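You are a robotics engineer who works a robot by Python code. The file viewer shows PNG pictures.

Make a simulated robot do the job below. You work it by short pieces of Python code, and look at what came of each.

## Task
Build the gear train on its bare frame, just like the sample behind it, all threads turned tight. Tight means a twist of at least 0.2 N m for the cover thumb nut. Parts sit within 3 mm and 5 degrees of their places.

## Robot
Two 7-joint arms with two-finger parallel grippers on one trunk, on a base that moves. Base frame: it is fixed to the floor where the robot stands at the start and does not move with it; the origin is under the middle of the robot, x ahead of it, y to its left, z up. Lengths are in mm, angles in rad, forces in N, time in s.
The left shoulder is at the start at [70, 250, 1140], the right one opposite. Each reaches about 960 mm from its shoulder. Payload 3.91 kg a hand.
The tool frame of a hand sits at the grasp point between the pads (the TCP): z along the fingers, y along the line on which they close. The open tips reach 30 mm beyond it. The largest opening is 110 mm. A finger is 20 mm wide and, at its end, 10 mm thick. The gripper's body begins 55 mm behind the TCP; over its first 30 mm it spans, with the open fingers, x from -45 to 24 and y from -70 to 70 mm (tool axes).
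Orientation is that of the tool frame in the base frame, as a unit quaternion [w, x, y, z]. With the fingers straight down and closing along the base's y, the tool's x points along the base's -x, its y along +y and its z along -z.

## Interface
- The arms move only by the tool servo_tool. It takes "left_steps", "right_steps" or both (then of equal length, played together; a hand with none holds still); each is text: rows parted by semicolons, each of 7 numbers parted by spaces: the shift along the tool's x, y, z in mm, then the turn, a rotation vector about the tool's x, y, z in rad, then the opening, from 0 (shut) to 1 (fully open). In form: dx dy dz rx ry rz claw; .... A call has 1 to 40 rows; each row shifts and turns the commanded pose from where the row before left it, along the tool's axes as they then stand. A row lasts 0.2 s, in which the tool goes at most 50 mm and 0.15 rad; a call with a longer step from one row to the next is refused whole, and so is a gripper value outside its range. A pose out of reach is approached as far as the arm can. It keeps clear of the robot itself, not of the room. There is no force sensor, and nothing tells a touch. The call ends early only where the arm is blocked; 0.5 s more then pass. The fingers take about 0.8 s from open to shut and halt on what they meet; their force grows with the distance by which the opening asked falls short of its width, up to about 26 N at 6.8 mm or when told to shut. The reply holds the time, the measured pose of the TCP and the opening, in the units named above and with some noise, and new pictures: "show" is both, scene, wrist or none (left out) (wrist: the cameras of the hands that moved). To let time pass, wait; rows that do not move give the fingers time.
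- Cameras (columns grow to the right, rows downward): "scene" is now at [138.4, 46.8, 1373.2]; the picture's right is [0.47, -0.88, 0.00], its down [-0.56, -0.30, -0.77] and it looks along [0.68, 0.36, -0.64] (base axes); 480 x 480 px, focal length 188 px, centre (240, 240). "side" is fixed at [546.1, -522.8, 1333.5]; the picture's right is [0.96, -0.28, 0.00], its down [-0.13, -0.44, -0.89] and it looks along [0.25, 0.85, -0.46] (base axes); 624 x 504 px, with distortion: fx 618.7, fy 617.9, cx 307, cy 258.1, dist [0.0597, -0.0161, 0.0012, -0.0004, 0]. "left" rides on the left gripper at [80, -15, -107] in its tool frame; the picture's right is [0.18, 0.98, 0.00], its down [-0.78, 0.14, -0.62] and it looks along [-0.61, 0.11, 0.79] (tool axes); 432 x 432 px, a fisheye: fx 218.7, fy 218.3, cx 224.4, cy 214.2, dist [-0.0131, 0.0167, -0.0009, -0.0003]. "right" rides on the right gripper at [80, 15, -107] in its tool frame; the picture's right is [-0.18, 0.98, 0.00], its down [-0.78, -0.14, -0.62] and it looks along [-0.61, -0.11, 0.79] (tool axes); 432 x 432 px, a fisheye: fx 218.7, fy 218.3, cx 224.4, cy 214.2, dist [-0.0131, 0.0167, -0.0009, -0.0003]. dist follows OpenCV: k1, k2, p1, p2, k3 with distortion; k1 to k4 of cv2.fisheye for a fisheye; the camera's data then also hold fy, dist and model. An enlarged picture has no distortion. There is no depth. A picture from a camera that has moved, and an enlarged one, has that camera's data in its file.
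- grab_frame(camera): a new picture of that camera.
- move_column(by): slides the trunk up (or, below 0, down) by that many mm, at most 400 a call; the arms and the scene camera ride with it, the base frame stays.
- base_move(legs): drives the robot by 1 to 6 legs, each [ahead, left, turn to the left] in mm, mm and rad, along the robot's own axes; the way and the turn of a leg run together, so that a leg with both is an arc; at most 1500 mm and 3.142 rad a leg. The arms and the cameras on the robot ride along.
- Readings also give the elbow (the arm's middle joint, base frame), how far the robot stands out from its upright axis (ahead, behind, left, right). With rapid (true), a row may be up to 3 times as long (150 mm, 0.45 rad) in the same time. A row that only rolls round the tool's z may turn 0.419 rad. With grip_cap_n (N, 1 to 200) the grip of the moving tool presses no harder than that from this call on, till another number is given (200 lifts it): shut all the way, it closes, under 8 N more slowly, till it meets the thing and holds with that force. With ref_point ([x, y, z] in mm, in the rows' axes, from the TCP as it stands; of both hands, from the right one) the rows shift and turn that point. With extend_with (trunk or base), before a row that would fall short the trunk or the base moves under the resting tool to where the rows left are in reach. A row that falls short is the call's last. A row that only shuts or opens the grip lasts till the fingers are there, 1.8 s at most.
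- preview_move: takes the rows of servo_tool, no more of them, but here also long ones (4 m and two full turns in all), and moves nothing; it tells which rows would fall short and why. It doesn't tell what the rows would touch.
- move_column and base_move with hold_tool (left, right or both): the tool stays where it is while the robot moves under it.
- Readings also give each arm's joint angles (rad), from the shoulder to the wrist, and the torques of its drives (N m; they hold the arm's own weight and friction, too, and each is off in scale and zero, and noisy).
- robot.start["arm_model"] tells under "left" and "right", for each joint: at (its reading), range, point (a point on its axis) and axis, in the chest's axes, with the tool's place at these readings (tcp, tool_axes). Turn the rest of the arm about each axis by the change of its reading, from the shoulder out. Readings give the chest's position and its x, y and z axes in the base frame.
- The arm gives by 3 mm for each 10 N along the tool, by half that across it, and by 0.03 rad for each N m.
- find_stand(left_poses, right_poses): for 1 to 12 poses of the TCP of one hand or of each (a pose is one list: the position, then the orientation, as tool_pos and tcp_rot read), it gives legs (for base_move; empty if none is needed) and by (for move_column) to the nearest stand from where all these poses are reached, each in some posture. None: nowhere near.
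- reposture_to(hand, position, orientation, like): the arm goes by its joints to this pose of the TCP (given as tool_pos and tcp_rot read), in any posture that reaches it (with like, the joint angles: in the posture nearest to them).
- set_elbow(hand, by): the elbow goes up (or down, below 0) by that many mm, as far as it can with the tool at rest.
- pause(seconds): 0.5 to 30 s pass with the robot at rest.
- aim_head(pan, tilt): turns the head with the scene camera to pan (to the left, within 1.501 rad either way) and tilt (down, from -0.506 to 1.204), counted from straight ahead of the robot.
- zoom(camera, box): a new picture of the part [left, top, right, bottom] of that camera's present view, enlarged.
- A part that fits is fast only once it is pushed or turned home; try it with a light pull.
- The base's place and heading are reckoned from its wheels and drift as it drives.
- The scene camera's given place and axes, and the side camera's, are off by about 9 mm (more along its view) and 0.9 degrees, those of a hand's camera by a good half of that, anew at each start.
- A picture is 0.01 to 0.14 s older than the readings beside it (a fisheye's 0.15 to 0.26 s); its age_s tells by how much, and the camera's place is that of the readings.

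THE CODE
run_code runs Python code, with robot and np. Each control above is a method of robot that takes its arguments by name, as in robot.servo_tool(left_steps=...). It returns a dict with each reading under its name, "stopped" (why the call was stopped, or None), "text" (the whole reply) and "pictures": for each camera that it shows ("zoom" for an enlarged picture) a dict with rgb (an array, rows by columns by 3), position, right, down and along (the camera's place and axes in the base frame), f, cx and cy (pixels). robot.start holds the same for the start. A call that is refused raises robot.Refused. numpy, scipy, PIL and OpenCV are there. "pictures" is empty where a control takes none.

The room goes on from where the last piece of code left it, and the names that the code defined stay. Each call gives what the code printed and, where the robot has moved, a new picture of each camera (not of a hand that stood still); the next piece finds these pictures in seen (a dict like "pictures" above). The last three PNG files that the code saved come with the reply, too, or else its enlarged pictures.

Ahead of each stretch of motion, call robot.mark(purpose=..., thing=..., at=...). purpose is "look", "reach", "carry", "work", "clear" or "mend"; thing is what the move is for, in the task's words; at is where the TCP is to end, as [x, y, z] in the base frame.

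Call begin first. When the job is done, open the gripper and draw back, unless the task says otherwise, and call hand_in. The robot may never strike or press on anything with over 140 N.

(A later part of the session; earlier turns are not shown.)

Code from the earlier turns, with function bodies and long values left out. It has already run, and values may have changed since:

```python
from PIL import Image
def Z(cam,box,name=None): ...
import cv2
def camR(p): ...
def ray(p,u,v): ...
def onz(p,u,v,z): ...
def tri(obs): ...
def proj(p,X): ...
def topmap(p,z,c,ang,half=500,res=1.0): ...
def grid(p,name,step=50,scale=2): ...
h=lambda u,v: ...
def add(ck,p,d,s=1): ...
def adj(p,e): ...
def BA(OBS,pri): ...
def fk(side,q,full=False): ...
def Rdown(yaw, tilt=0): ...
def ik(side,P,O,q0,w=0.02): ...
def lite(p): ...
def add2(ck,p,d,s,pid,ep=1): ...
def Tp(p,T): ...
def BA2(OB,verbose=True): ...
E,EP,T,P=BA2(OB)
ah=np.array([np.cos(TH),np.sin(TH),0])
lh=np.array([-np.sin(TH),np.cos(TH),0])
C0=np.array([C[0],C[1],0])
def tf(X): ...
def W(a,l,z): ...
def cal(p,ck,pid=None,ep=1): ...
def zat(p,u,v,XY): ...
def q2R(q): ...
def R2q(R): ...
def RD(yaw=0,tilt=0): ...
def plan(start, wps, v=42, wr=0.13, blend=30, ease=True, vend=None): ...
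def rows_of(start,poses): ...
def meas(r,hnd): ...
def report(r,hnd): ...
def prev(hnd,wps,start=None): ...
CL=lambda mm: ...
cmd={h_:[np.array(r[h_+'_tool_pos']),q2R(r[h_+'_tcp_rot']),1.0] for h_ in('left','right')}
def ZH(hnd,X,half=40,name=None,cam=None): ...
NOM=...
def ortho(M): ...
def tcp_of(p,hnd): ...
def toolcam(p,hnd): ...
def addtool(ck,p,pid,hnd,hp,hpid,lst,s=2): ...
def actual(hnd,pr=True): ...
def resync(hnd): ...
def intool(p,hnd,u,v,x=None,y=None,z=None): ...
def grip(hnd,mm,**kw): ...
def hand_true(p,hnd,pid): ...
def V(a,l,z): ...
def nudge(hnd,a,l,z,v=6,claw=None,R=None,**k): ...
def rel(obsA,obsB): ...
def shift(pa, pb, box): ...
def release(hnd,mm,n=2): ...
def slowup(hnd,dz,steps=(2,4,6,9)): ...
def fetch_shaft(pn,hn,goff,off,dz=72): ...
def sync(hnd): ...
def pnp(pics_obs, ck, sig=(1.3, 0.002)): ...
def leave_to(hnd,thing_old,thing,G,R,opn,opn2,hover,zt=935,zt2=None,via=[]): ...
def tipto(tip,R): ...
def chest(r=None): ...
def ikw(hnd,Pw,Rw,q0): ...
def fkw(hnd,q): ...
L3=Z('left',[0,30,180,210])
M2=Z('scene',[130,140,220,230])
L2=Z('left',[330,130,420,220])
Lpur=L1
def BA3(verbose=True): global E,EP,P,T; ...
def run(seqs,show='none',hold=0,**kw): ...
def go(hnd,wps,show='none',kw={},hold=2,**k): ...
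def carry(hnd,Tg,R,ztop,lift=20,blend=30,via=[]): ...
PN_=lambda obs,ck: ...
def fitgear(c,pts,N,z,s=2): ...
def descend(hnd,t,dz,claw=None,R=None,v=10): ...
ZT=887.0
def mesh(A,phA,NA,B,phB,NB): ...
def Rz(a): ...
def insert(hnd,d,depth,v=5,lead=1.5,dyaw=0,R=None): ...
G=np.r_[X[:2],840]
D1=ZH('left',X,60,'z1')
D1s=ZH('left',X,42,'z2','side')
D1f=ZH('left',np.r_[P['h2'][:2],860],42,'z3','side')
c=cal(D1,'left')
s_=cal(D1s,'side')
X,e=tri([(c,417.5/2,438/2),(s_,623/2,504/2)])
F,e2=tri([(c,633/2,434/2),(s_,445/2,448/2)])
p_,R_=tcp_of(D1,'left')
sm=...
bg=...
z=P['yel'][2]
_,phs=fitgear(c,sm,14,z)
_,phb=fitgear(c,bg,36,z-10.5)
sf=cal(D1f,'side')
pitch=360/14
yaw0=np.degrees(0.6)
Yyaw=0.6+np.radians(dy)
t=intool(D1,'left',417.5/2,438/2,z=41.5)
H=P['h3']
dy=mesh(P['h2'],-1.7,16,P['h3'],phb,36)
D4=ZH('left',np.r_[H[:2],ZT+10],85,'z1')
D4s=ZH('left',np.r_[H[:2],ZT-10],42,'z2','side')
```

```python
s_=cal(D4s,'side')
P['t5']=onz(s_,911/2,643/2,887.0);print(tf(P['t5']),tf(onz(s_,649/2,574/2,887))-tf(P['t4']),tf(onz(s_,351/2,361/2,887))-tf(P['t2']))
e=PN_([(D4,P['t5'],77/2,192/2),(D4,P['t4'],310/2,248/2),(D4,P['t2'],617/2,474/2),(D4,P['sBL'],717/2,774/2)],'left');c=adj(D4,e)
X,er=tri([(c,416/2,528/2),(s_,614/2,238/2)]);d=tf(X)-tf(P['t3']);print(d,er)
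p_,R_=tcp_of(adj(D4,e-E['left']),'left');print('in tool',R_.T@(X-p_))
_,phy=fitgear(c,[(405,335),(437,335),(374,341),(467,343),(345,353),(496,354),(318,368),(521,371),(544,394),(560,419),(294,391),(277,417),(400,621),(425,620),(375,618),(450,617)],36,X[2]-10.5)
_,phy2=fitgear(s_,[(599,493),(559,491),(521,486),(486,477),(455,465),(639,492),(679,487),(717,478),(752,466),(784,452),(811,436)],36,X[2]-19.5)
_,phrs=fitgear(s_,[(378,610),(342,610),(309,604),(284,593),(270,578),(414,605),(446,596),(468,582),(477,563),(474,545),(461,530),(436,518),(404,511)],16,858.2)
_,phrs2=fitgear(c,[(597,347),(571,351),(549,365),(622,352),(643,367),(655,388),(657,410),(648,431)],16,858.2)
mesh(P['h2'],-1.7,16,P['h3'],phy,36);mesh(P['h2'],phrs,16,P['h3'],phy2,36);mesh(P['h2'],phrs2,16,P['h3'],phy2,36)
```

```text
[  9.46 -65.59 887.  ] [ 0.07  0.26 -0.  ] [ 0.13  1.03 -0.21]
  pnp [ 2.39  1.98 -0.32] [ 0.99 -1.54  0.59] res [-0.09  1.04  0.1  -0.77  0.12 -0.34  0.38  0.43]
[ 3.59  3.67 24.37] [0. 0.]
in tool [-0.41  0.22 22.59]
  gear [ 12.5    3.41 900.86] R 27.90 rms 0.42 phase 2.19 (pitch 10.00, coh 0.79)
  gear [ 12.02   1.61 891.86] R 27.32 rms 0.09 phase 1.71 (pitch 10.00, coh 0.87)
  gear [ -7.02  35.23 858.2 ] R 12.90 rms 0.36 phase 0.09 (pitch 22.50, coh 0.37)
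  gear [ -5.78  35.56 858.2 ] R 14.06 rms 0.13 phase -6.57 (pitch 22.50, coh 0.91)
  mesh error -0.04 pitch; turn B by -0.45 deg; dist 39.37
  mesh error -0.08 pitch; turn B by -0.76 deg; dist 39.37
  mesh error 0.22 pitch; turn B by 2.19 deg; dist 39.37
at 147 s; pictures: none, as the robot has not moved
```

```python
def rect(p,X,half,n=430):
    g=(np.arange(n)-n/2+.5)*2*half/n;Lm,Am=np.meshgrid(-g,-g)
    Xw=np.array(X)+Am[...,None]*ah+Lm[...,None]*lh
    cc=(Xw-np.array(p['position']))@camR(p).T
    return cv2.remap(p['rgb'],(p['cx']+p['f']*cc[...,0]/cc[...,2]).astype('f4'),(p['cy']+p['f']*cc[...,1]/cc[...,2]).astype('f4'),cv2.INTER_CUBIC)
def overlay(p,X,N,Rt,ph,gain=1.6,n=430):
    half=Rt+4;im=np.clip(rect(p,X,half,n).astype(float)*gain,0,255).astype('u1').copy()
    for k in range(N):
        an=np.radians(ph+360*k/N);a_,l_=Rt*np.cos(an),Rt*np.sin(an)
        cv2.circle(im,(int(n/2-l_*n/2/half),int(n/2-a_*n/2/half)),3,(0,255,255),-1)
    cv2.circle(im,(n//2,n//2),3,(0,255,0),-1);return im
Dr=ZH('left',np.r_[P['h2'][:2],858],36)
Xr=np.r_[P['h2'][:2],858.2]
Image.fromarray(np.hstack([overlay(adj(Dr,e),Xr,16,13,-1.7),overlay(s_,Xr,16,13,-1.7),overlay(s_,X-[0,0,10.5],36,28,2.0,1.2)])).save('z1.png')
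```

```text
at 147 s; pictures: z1.png
```

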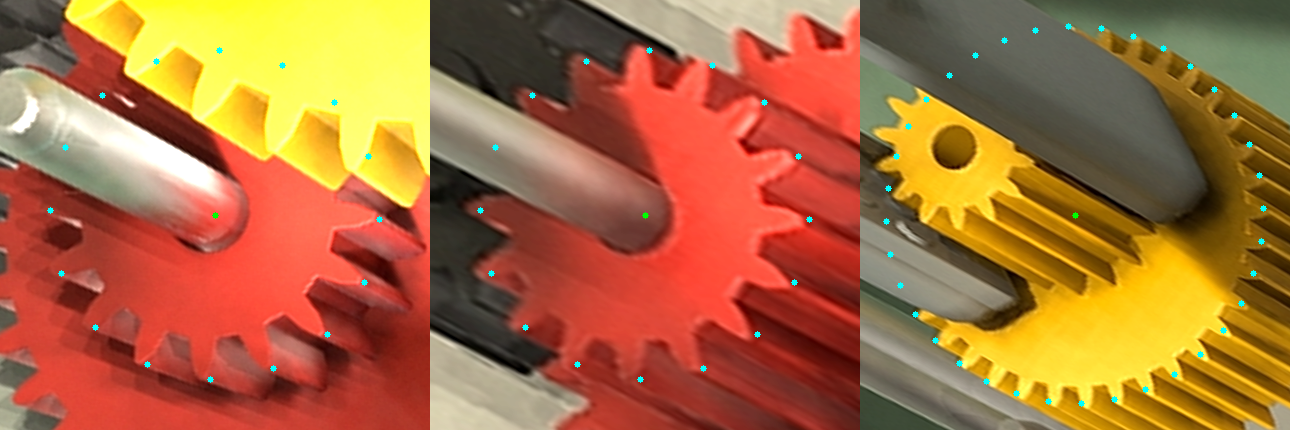

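```python
r=insert('left',np.array([3.6,3.6,4.4]),20,v=5,lead=3,dyaw=np.radians(-0.3))
D6=ZH('left',np.r_[H[:2],ZT],55,'z1')
D6s=ZH('left',np.r_[H[:2],ZT-20],42,'z2','side')
```

```text
left t 149.1 stop None meas [  6.55  -2.93 910.2 ] cmd [  9.67  -2.66 908.84] rot err mrad [ 0.   -0.58 -4.67] w 22.2
   q [ 1.17  0.36 -1.65  2.04  1.13 -1.56  2.19] tau [18.77 -2.27  3.79  6.01  0.19  0.15  0.13] elbow [  36.99  364.99 1116.6 ]
at 149 s; pictures: scene, left, side, z1.png, z2.png
```

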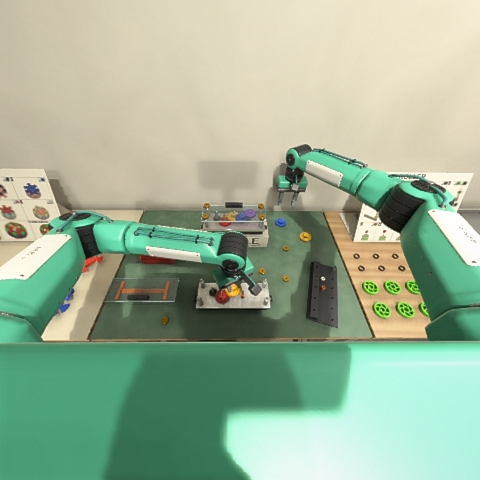

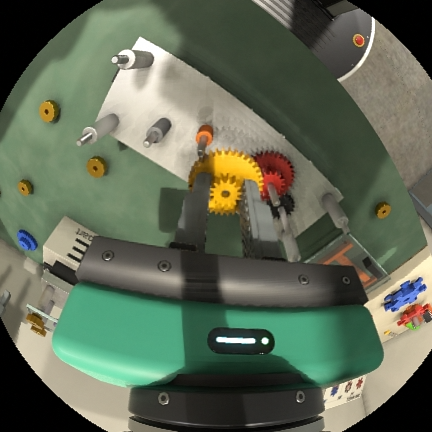

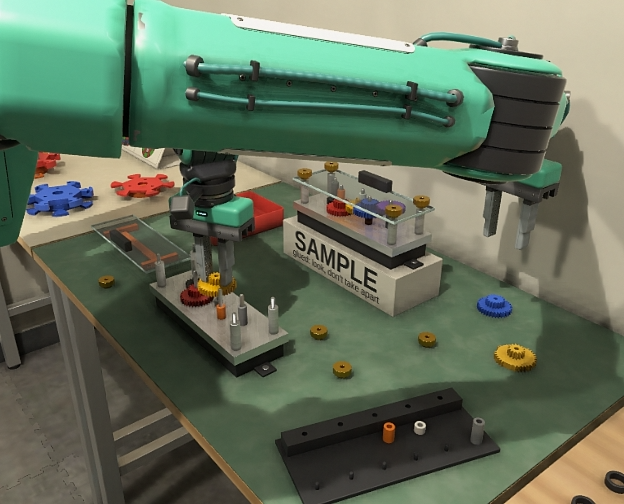

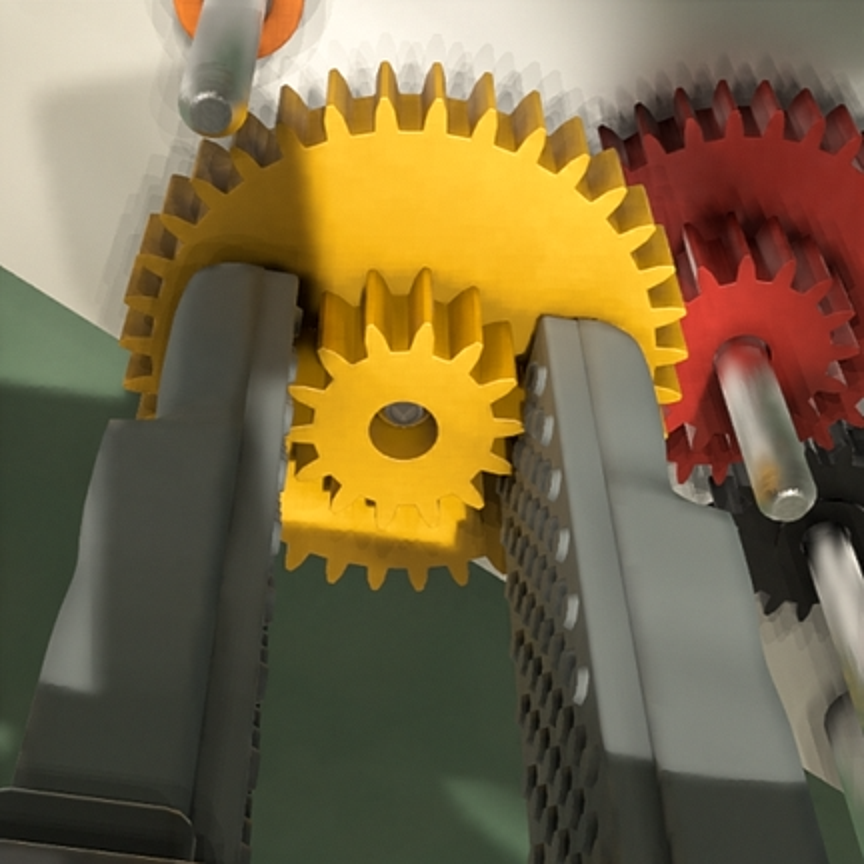

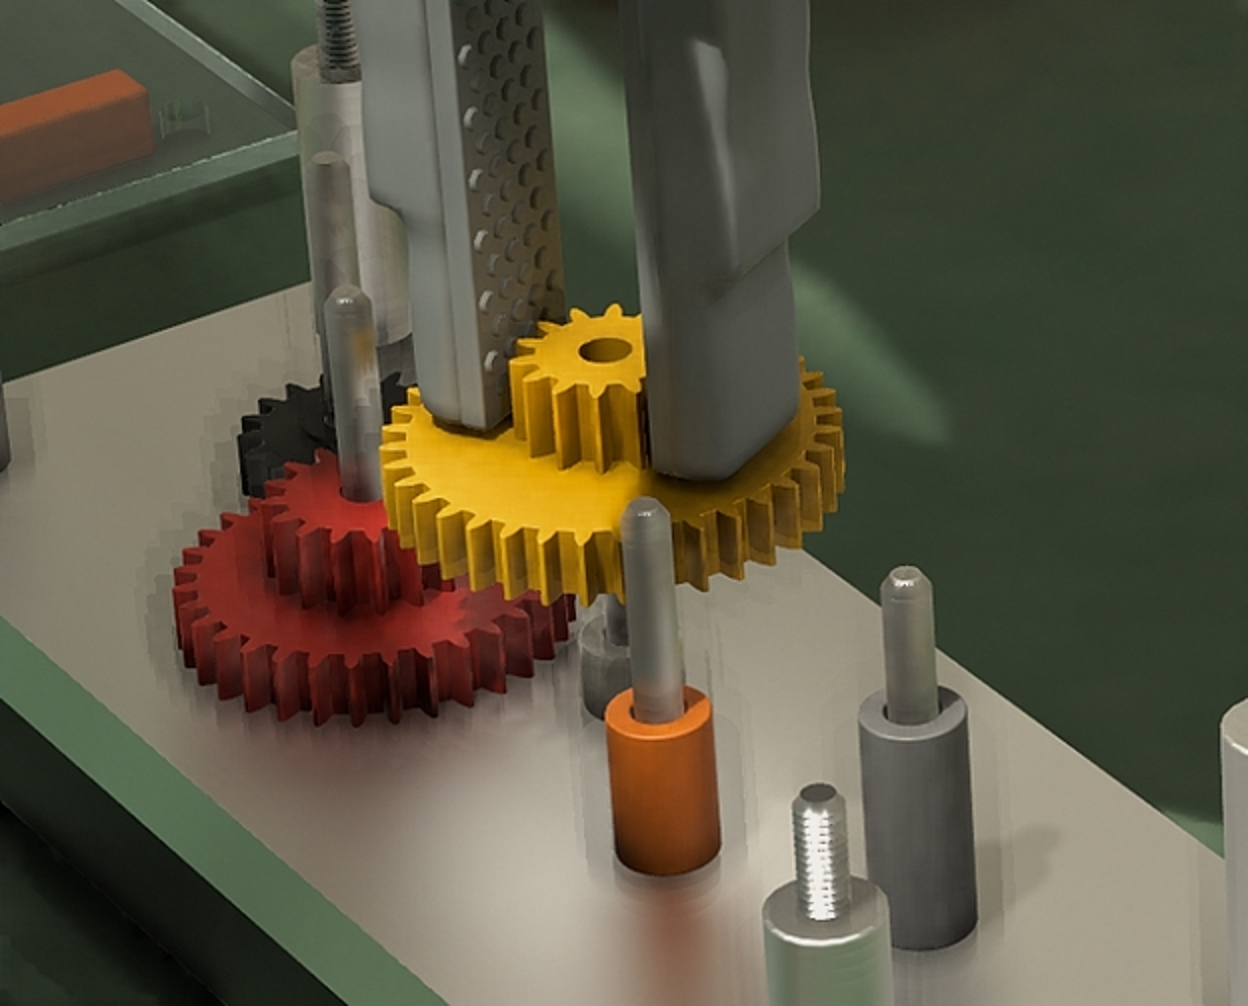

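```python
s_=cal(D6s,'side');print(zat(s_,605/2,349/2,P['h3']),2*proj(s_,P['t3']))
r=nudge('left',1.2,0,-20,v=6)
D6=ZH('left',np.r_[H[:2],865],55,'z1')
D6s=ZH('left',np.r_[H[:2],ZT-20],42,'z2','side')
```

```text
(np.float64(888.87), np.float64(0.84)) [611.78 362.24]
left t 150.6 stop None meas [  9.11  -1.36 892.1 ] cmd [ 10.87  -2.66 888.84] rot err mrad [ 2.   -0.47 -2.02] w 22.2
   q [ 1.14  0.36 -1.67  2.02  1.09 -1.53  2.18] tau [18.38 -2.87  3.71  6.79  0.33  0.48  0.13] elbow [  32.77  367.09 1105.3 ]
at 151 s; pictures: scene, left, side, z1.png, z2.png
```

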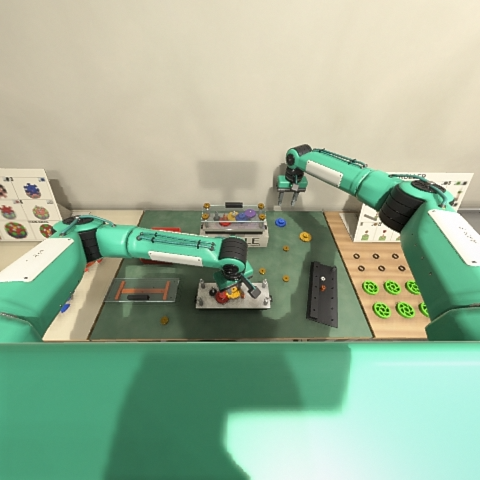

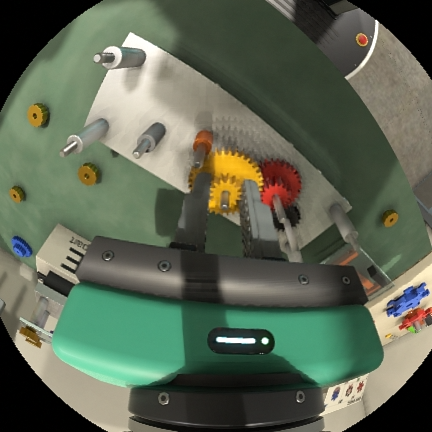

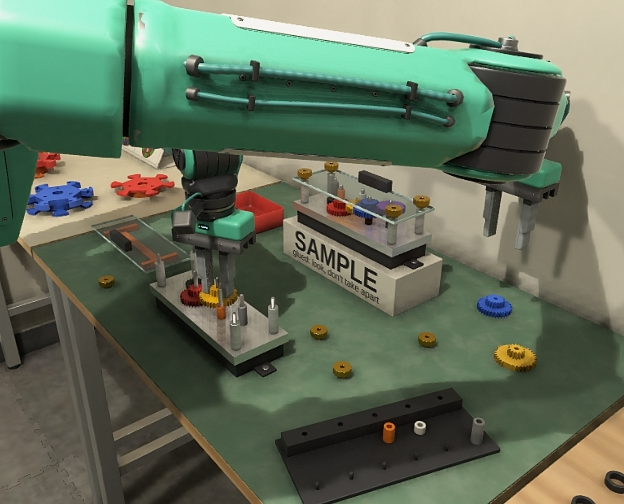

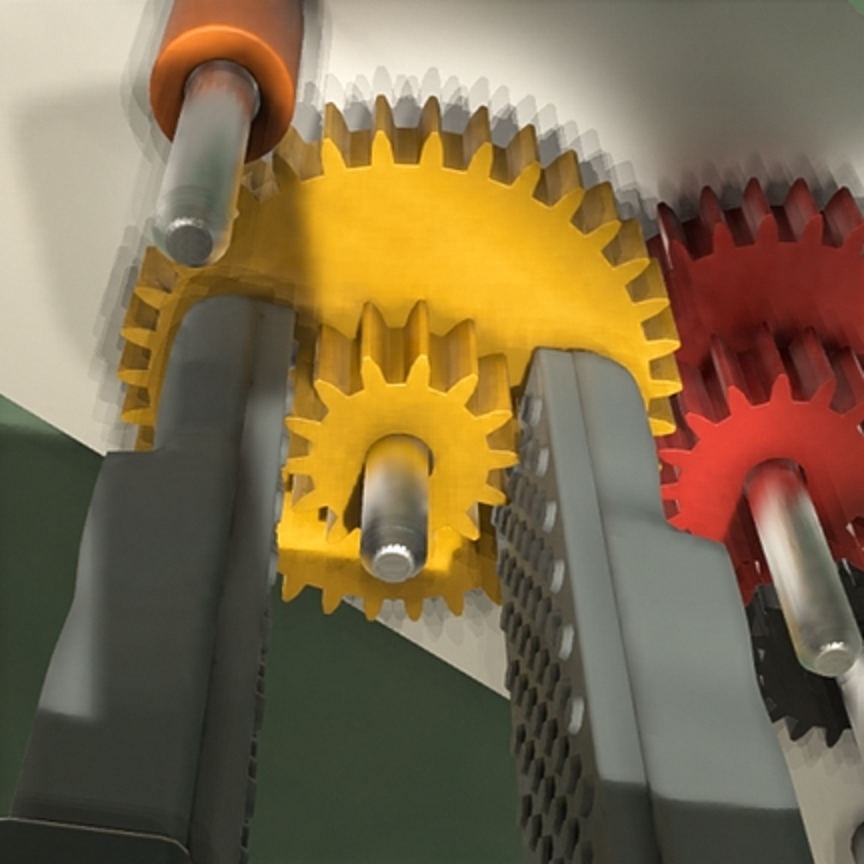

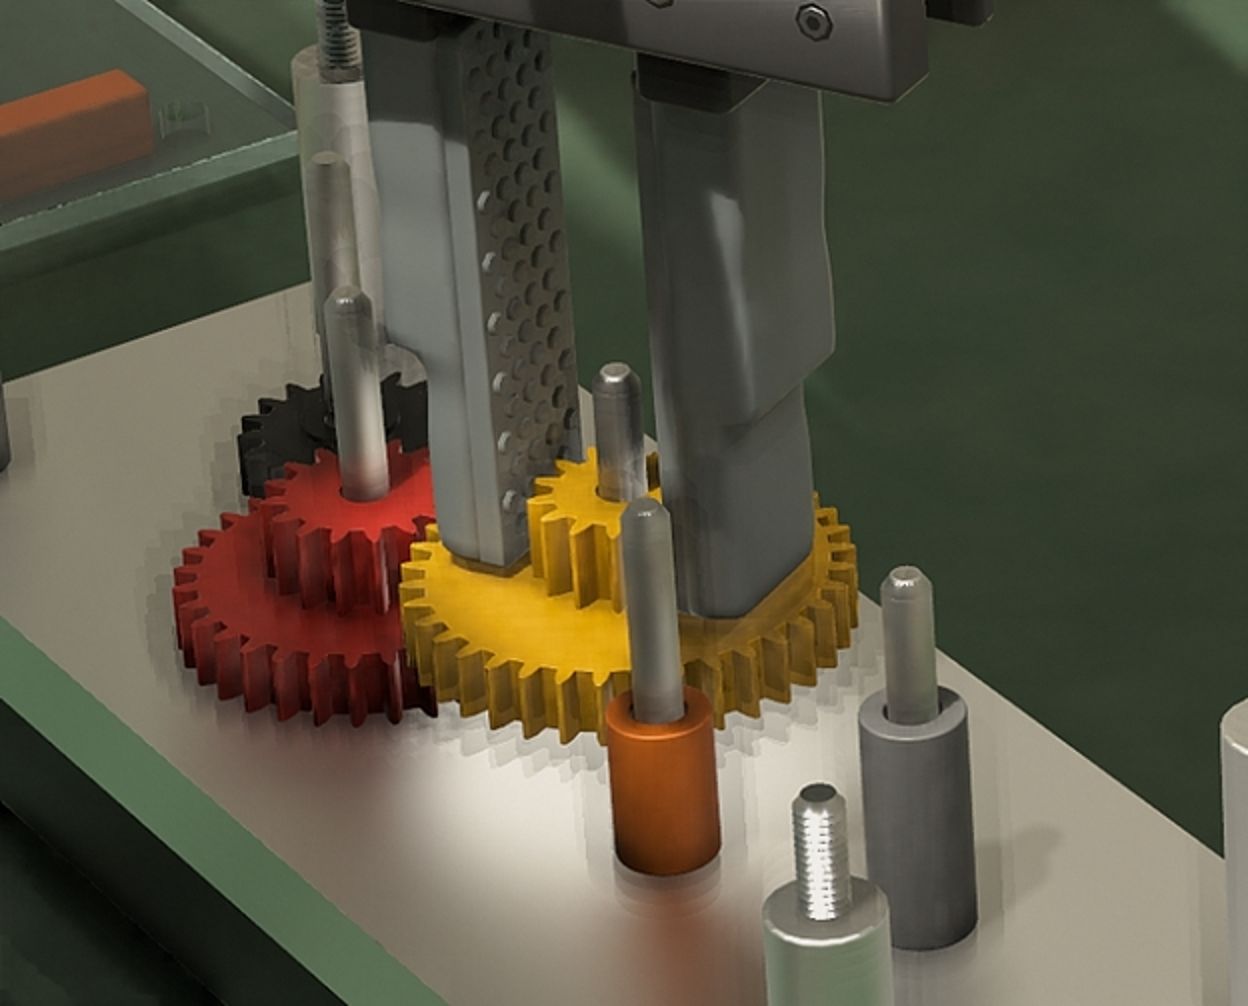

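```python
import itertools
def box(lo,hi,R=np.eye(3),c=np.zeros(3)): return (np.array(lo,float),np.array(hi,float),R,np.array(c,float))
def handboxes(hnd,w):
    cp,Rc=NOM[hnd]
    B=[box([-45,-57,-76],[24,57,-55]),box([-45,-60,-110],[24,60,-76]),box([-45,-45,-160],[45,45,-110]),
       box([-15,-15,-30],[15,15,2],Rc.T,cp),box([30,cp[1]-12,-160],[90,cp[1]+12,-118])]
    for s in(1,-1):
        y=sorted([s*w/2,s*(w/2+10.5)]);B.append(box([-10,y[0],10],[10,y[1],30]))
        y=sorted([s*w/2,s*(w/2+15.5)]);B.append(box([-11,y[0],-56],[11,y[1],10]))
    return B
def corners(b): return np.array([b[2]@np.where(m,b[1],b[0])+b[3] for m in itertools.product((0,1),repeat=3)])
def drawhand(p,pc,hnd,pos,R,w):
    im=cv2.resize(p['rgb'],None,fx=2,fy=2,interpolation=cv2.INTER_CUBIC).copy()
    for b in handboxes(hnd,w):
        q=[tuple(int(x) for x in 2*proj(pc,pos+R@k)) for k in corners(b)]
        for i in range(8):
            for j in(1,2,4):
                if not i&j: cv2.line(im,q[i],q[i|j],(255,0,255),1)
    return im
Hs=ZH('left',cmd['left'][0]+[0,0,65],75,None,'side');p_,R_=actual('left')
Image.fromarray(drawhand(Hs,cal(Hs,'side'),'left',p_,R_,22)).save('z1.png')
p_,R_=hand_true(L2 if False else L3,'left','left2_r')
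Image.fromarray(drawhand(M2,cal(M2,'scene','scene2'),'left',p_,R_,110)).save('z2.png')
```

```text
actual [  9.97  -3.53 890.87] vs cmd [-0.89 -0.87  2.03] rot [ 3.37 -3.26 -2.28]
at 151 s; pictures: z1.png, z2.png
```

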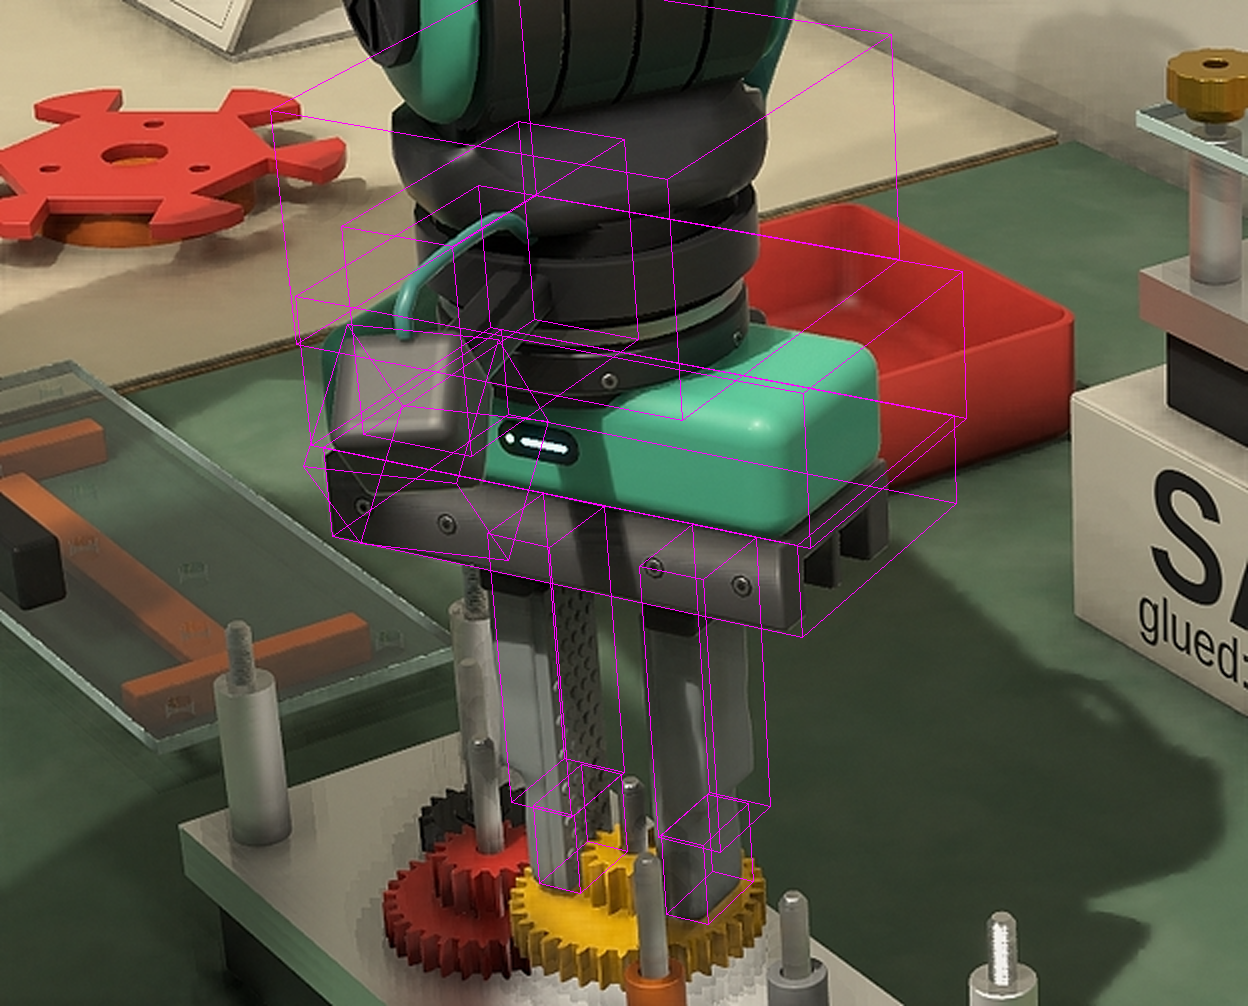

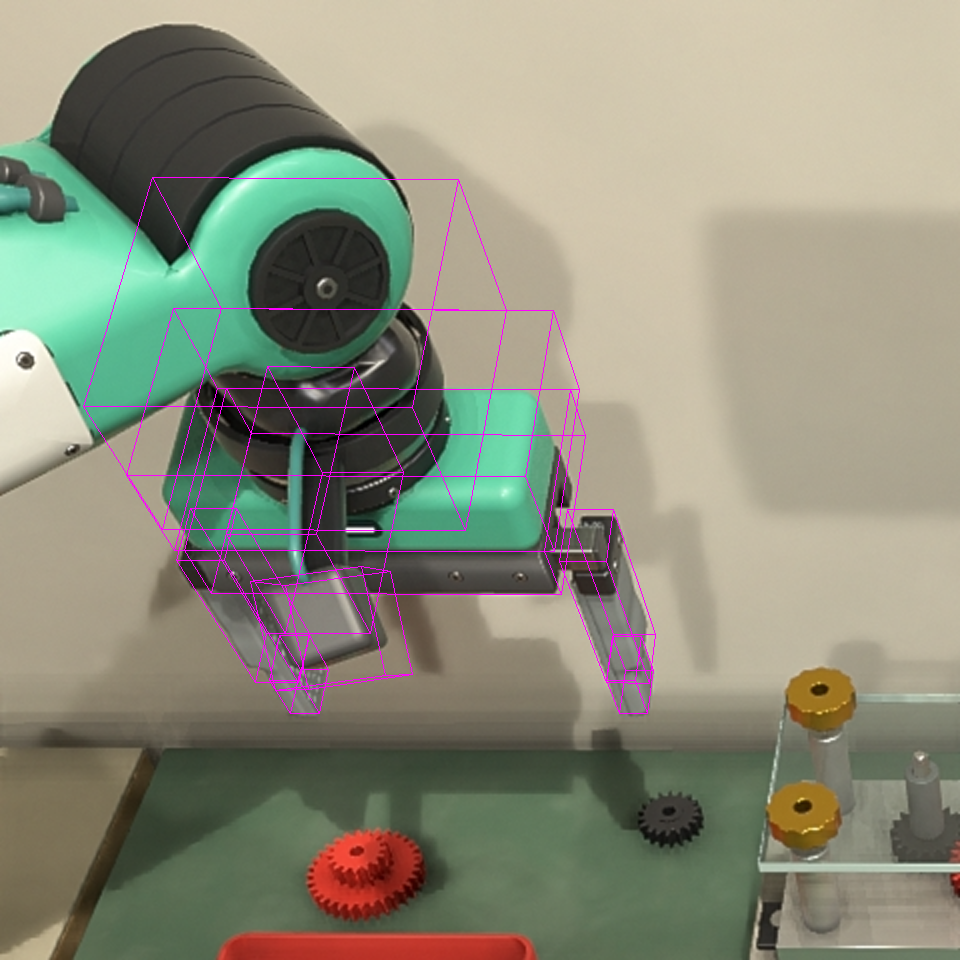

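```python
def handpts(hnd,w):
    out=[]
    for b in handboxes(hnd,w):
        gs=[np.linspace(b[0][i],b[1][i],max(2,int((b[1][i]-b[0][i])/8)+1)) for i in range(3)]
        G_=np.array(np.meshgrid(*gs)).reshape(3,-1).T
        if b[1][0]==45: G_=G_[np.hypot(G_[:,0],G_[:,1])<=47]
        out.append(G_@b[2].T+b[3])
    an=np.linspace(0,6.28,24);out.append(np.array([(62*np.cos(t),62*np.sin(t),z) for t in an for z in(-160,-190,-230)]))
    return np.vstack(out)
OBST=dict(box=([237,-146,790],[346,144,869]),top=([246,-126,860],[336,125,954]),nut=([247,94,950],[335,122,969]),handle=([318,-37,950],[335,36,976]),wall=([481,-900,700],[600,900,1600]),tray=([150,250,790],[345,400,842]))
def clear(pts,pos,R):
    X=pts@R.T+pos-C0;X=np.c_[X@ah,X@lh,X[:,2]];o={}
    for k,(lo,hi) in OBST.items():
        dd=np.maximum(np.array(lo)-X,X-np.array(hi));o[k]=float(np.where((dd>0).any(1),np.linalg.norm(np.maximum(dd,0),axis=1),dd.max(1)).min().round(1))
    return o
hp=handpts('left',60);res=[]
print(tf(P['pur']))
for yaw in np.arange(-1.6,0.01,0.1):
    for lean in(-0.2,-0.1,0,0.1,0.2,0.3):
        R=RD(yaw,lean);pos=np.r_[P['pur'][:2],803]-28*R[:,2];o=clear(hp,pos,R);res.append((min(o.values()),round(yaw,2),lean,o))
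for r_ in sorted(res,key=lambda x:-x[0])[:10]: print(r_)
cp=cal(Lpur,'left','left3')
pt=[(483,402),(439,394),(397,392),(361,398),(332,414),(311,437),(300,466),(300,499),(307,534),(322,568),(343,602),(372,632),(403,658),(437,681),(472,699),(507,712),(542,718),(576,719),(607,712),(633,703),(654,689),(668,669),(677,645),(679,616),(673,584),(659,549),(637,515),(607,481),(570,449),(529,424)]
Xp,php=fitgear(cp,pt,30,P['pur'][2]-0.7)
```

```text
[398.3  121.45 806.03]
(6.1, np.float64(-0.6), 0, {'box': 17.0, 'top': 6.1, 'nut': 9.2, 'handle': 47.2, 'wall': 11.7, 'tray': 104.2})
(5.3, np.float64(-0.7), 0, {'box': 14.6, 'top': 5.3, 'nut': 11.4, 'handle': 46.8, 'wall': 9.6, 'tray': 109.1})
(3.7, np.float64(-1.3), -0.2, {'box': 6.5, 'top': 3.7, 'nut': 9.6, 'handle': 27.5, 'wall': 5.8, 'tray': 124.8})
(2.7, np.float64(-1.4), -0.2, {'box': 6.2, 'top': 2.7, 'nut': 8.5, 'handle': 25.2, 'wall': 11.4, 'tray': 124.4})
(2.7, np.float64(-1.1), -0.1, {'box': 7.6, 'top': 2.7, 'nut': 9.0, 'handle': 37.7, 'wall': 2.7, 'tray': 111.3})
(2.5, np.float64(-0.8), 0, {'box': 12.0, 'top': 2.5, 'nut': 9.7, 'handle': 45.9, 'wall': 8.3, 'tray': 105.9})
(2.2, np.float64(-1.5), -0.2, {'box': 6.4, 'top': 2.2, 'nut': 7.9, 'handle': 20.8, 'wall': 17.1, 'tray': 121.9})
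(2.1, np.float64(-1.5), -0.1, {'box': 6.3, 'top': 2.1, 'nut': 8.8, 'handle': 27.9, 'wall': 18.7, 'tray': 110.2})
(2.0, np.float64(-1.6), 0.3, {'box': 6.7, 'top': 2.0, 'nut': 3.8, 'handle': 81.8, 'wall': 18.8, 'tray': 59.9})
(2.0, np.float64(-1.5), 0, {'box': 6.1, 'top': 2.0, 'nut': 9.7, 'handle': 38.0, 'wall': 19.7, 'tray': 96.9})
  gear [398.12 121.53 805.33] R 24.17 rms 0.16 phase 2.27 (pitch 12.00, coh 0.95)
at 151 s; pictures: none, as the robot has not moved
```

```python
pitch=12;cands=[php+pitch/2-90+pitch*k for k in range(0,8)];print(cands)
Pyaw=np.radians(min(cands,key=lambda y:abs(y+35)));Rpu=RD(Pyaw,-0.02)
fp=Rz(Pyaw)@ah
Gp=np.r_[Xp[:2],803]-28*Rpu[:,2]+2.5*fp
print(Pyaw,clear(hp,Gp,Rpu),[min(clear(hp,Gp+[0,0,z],Rpu).values()) for z in range(0,140,15)])
robot.mark(purpose='clear',thing='yellow gear',at=list(cmd['left'][0]+[0,0,70]))
grip('left',30)
robot.mark(purpose='reach',thing='purple gear',at=list(Gp))
c=cmd['left']
r=go('left',[(np.r_[c[0][:2],965],c[1],CL(30)),(W(200,110,1045),RD(-0.2),CL(50)),(np.r_[Gp[:2],1045],Rpu,CL(60))],blend=30,hold=0)
last=robot.move_column(by=-90);print(last['text'])
for k in cmd: cmd[k][0]=cmd[k][0]-[0,0,90]
last=robot.pause(seconds=0.5)
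sync('left');sync('right')
D1=ZH('right',P['blu'],60,'z1')
D1s=ZH('right',P['blu'],42,'z2','side')
D1f=ZH('left',np.r_[P['h3'][:2],865],42,'z3','side')
```

```text
[np.float64(-81.73443421395896), np.float64(-69.73443421395896), np.float64(-57.73443421395896), np.float64(-45.73443421395896), np.float64(-33.73443421395896), np.float64(-21.734434213958963), np.float64(-9.734434213958963), np.float64(2.265565786041037)]
-0.5887769483310091 {'box': 17.9, 'top': 6.0, 'nut': 8.4, 'handle': 47.2, 'wall': 7.8, 'tray': 107.5} [6.0, 7.8, 7.8, 7.8, 7.8, 7.8, 7.8, 7.8, 7.8, 7.8]
left t 151.4 stop None meas [  7.09  -2.39 892.  ] cmd [ 10.87  -2.66 888.84] rot err mrad [ 2.   -0.47 -2.02] w 30.3
   q [ 1.14  0.35 -1.67  2.02  1.09 -1.54  2.18] tau [19.47 -1.62  4.3   5.91  0.06 -0.02  0.09] elbow [  29.87  363.29 1109.6 ]
left t 155.5 stop None meas [ 400.17  118.29 1046.6 ] cmd [ 400.67  119.83 1045.  ] rot err mrad [-1.79  5.59 -5.64] w 59.4
   q [ 1.49  0.2  -1.48  0.79  1.46 -1.59 -0.  ] tau [30.74 -1.3   2.68  2.89  0.01 -0.11  0.14] elbow [  78.6  308.9 1244.6]
t: 157.3
left_tool_pos: [971.7, 539.1, 957.9]
left_tcp_rot: [-0.01, 0.108, 0.994, -0.001]
left_grip_width: 59.4
left_joint angles: [1.503, 0.209, -1.496, 0.801, 1.482, -1.585, 0.002]
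left_joint torques: [30.48, -2.11, 2.42, 2.43, -0.06, 0.0, 0.08]
left_elbow: [605.3, 597.7, 1152.2]
right_tool_pos: [1081.0, 206.2, 863.7]
right_tcp_rot: [0.003, -0.185, 0.983, 0.001]
right_grip_width: 46.1
right_joint angles: [1.401, 0.424, -1.581, 0.962, 1.484, -1.407, 0.543]
right_joint torques: [37.71, 0.64, 8.56, 1.29, -0.36, 0.07, -0.06]
right_elbow: [836.1, -73.8, 1115.8]
trunk travel left (down, up): [-615.0, 325.0]
robot x, y, heading: [285.5, 133.5, 0.369]
stands out: [844.0, 290.0, 388.0, 468.0]
chest position: [291.6, 140.4, 1180.4]
chest axes: [[0.9323, 0.3615, -0.0051], [-0.3616, 0.9324, 0.0004], [0.0049, 0.0015, 1.0]]
head pan, tilt: [0.0, 0.901]
  sync [-0.47 -1.42  1.08] [-2.87  2.99 -3.3 ] diff [-0.85  2.65  0.44]
  sync [-2.53 -0.97  2.06] [ 1.83 -7.7  -3.84] diff [ 0.39 -0.59 -1.53]
at 158 s; pictures: scene, right, left, side, z1.png, z2.png, z3.png
```

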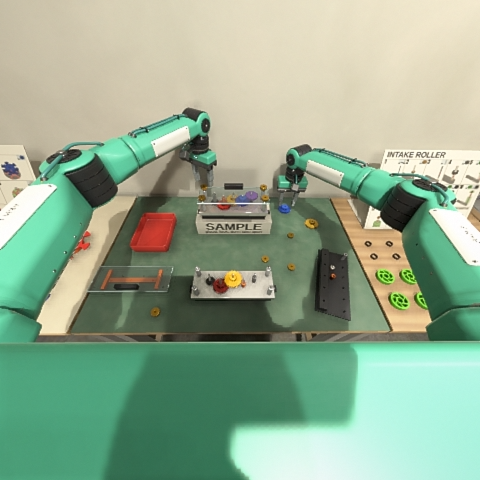

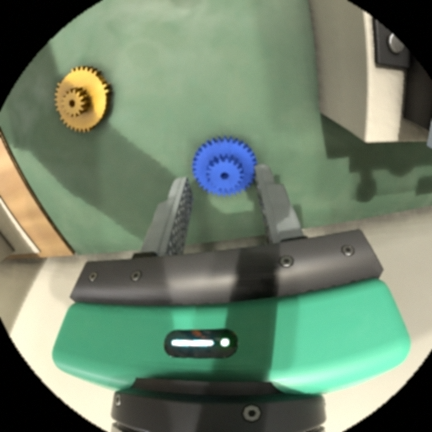

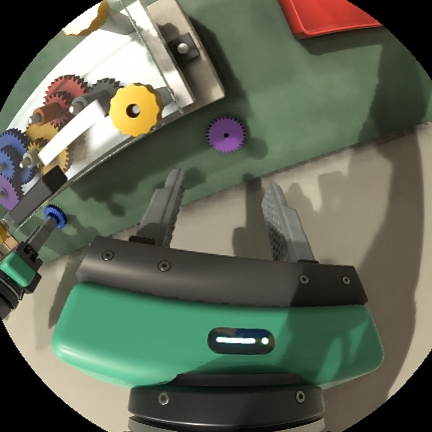

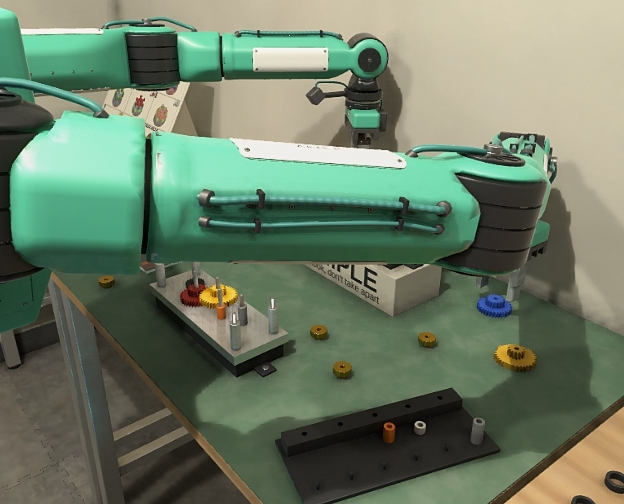

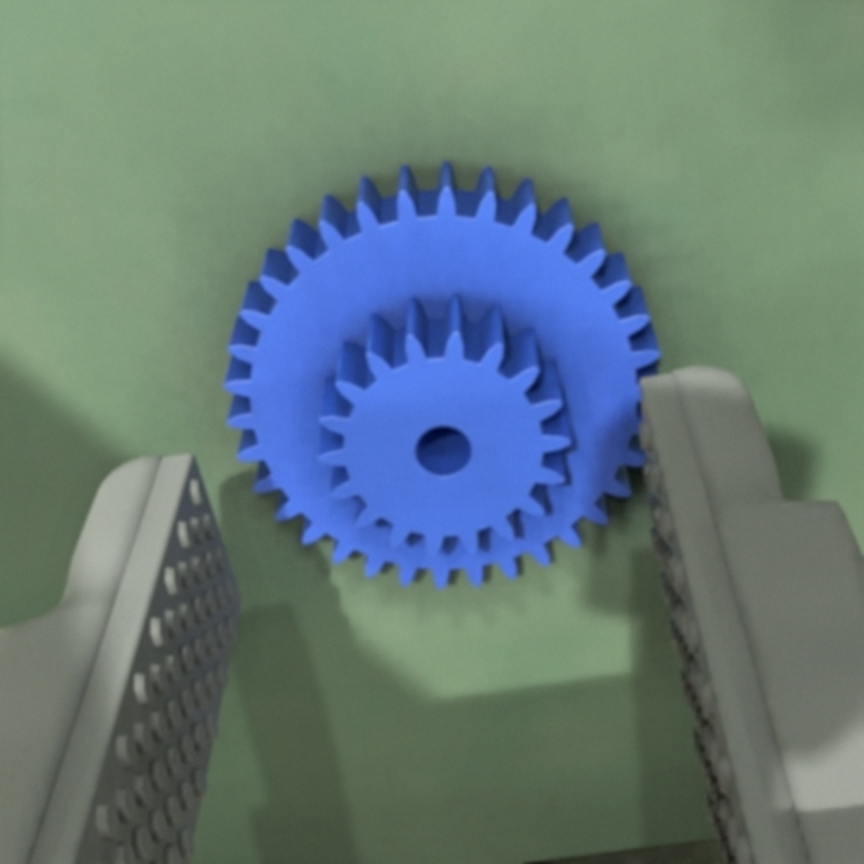

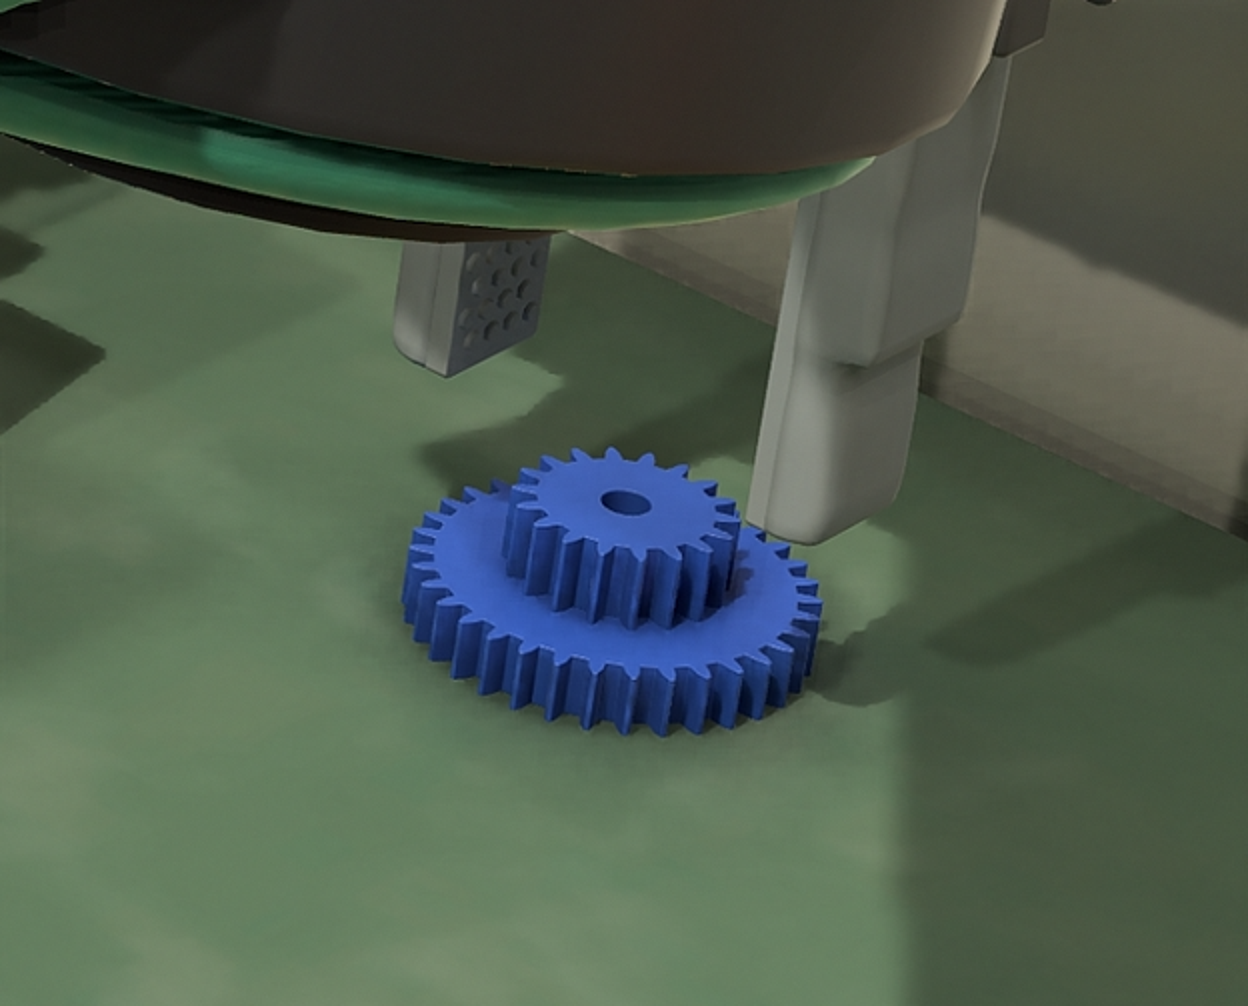

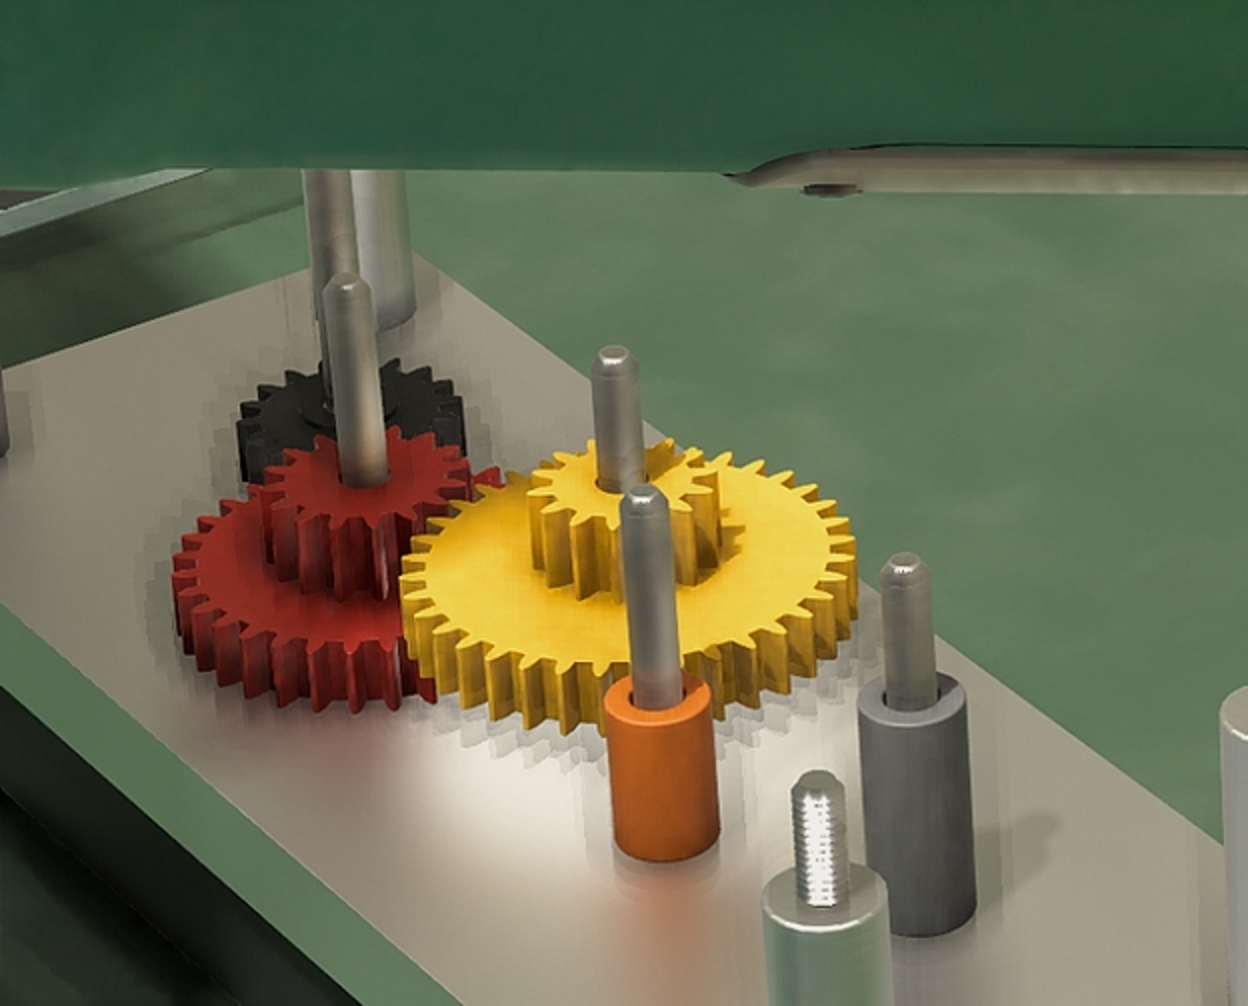

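```python
c=cal(D1,'right');s_=cal(D1s,'side')
X,e=tri([(c,443.5/2,450.5/2),(s_,626/2,502/2)]);F,e2=tri([(c,641/2,378/2),(s_,447/2,377/2)]);p_,R_=tcp_of(D1,'right')
print(tf(X),e,'in tool',R_.T@(X-p_),R_.T@(F-p_),e2,tf(p_))
sm=[(455,332),(411,333),(369,350),(337,380),(320,418),(319,458),(332,495),(357,524),(392,545),(431,554),(472,552),(511,539),(544,514),(564,480),(570,441),(561,402),(537,368),(499,344)]
bg=[(446,189),(404,192),(362,202),(324,221),(289,246),(261,276),(239,311),(228,348),(224,386),(227,423),(238,458),(489,192),(531,204),(570,224),(604,250),(631,282),(651,318),(660,355),(441,588),(405,584),(371,576),(476,586),(513,579),(548,565),(580,547)]
_,phs=fitgear(c,sm,18,X[2]);_,phB=fitgear(c,bg,34,X[2]-10.5)
pitch=20;dy=((phs+pitch/2-90)+pitch/2)%pitch-pitch/2;Byaw=np.radians(dy);print('yaw',dy)
sf=cal(D1f,'side');Xy=np.r_[P['h3'][:2],868.3]
_,phys=fitgear(sf,[(610,528),(574,523),(545,512),(529,494),(532,476),(557,458),(590,447),(671,438),(700,449),(718,468),(718,489),(701,508)],14,868.3)
Lp=ZH('left',P['pur'],75,'z2')
Image.fromarray(np.hstack([overlay(sf,Xy,14,11.5,phys,1.1),overlay(sf,Xy-[0,0,10.5],36,28,1.7,1.1)])).save('z1.png')
```

```text
[ 381.   -228.94  819.16] [0.8 0.8] in tool [-2.41  0.61 43.69] [ 9.14 23.33 30.46] [0.9 0.9] [ 378.28 -229.68  862.83]
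  gear [ 380.11 -228.36  819.16] R 14.71 rms 0.13 phase 3.55 (pitch 20.00, coh 0.99)
  gear [ 380.1  -228.34  808.66] R 26.75 rms 0.11 phase -0.89 (pitch 10.59, coh 0.98)
yaw 3.5481019318641103
  gear [  9.32  -1.56 868.3 ] R 11.56 rms 0.42 phase 4.28 (pitch 25.71, coh 0.64)
at 158 s; pictures: z2.png, z1.png
```

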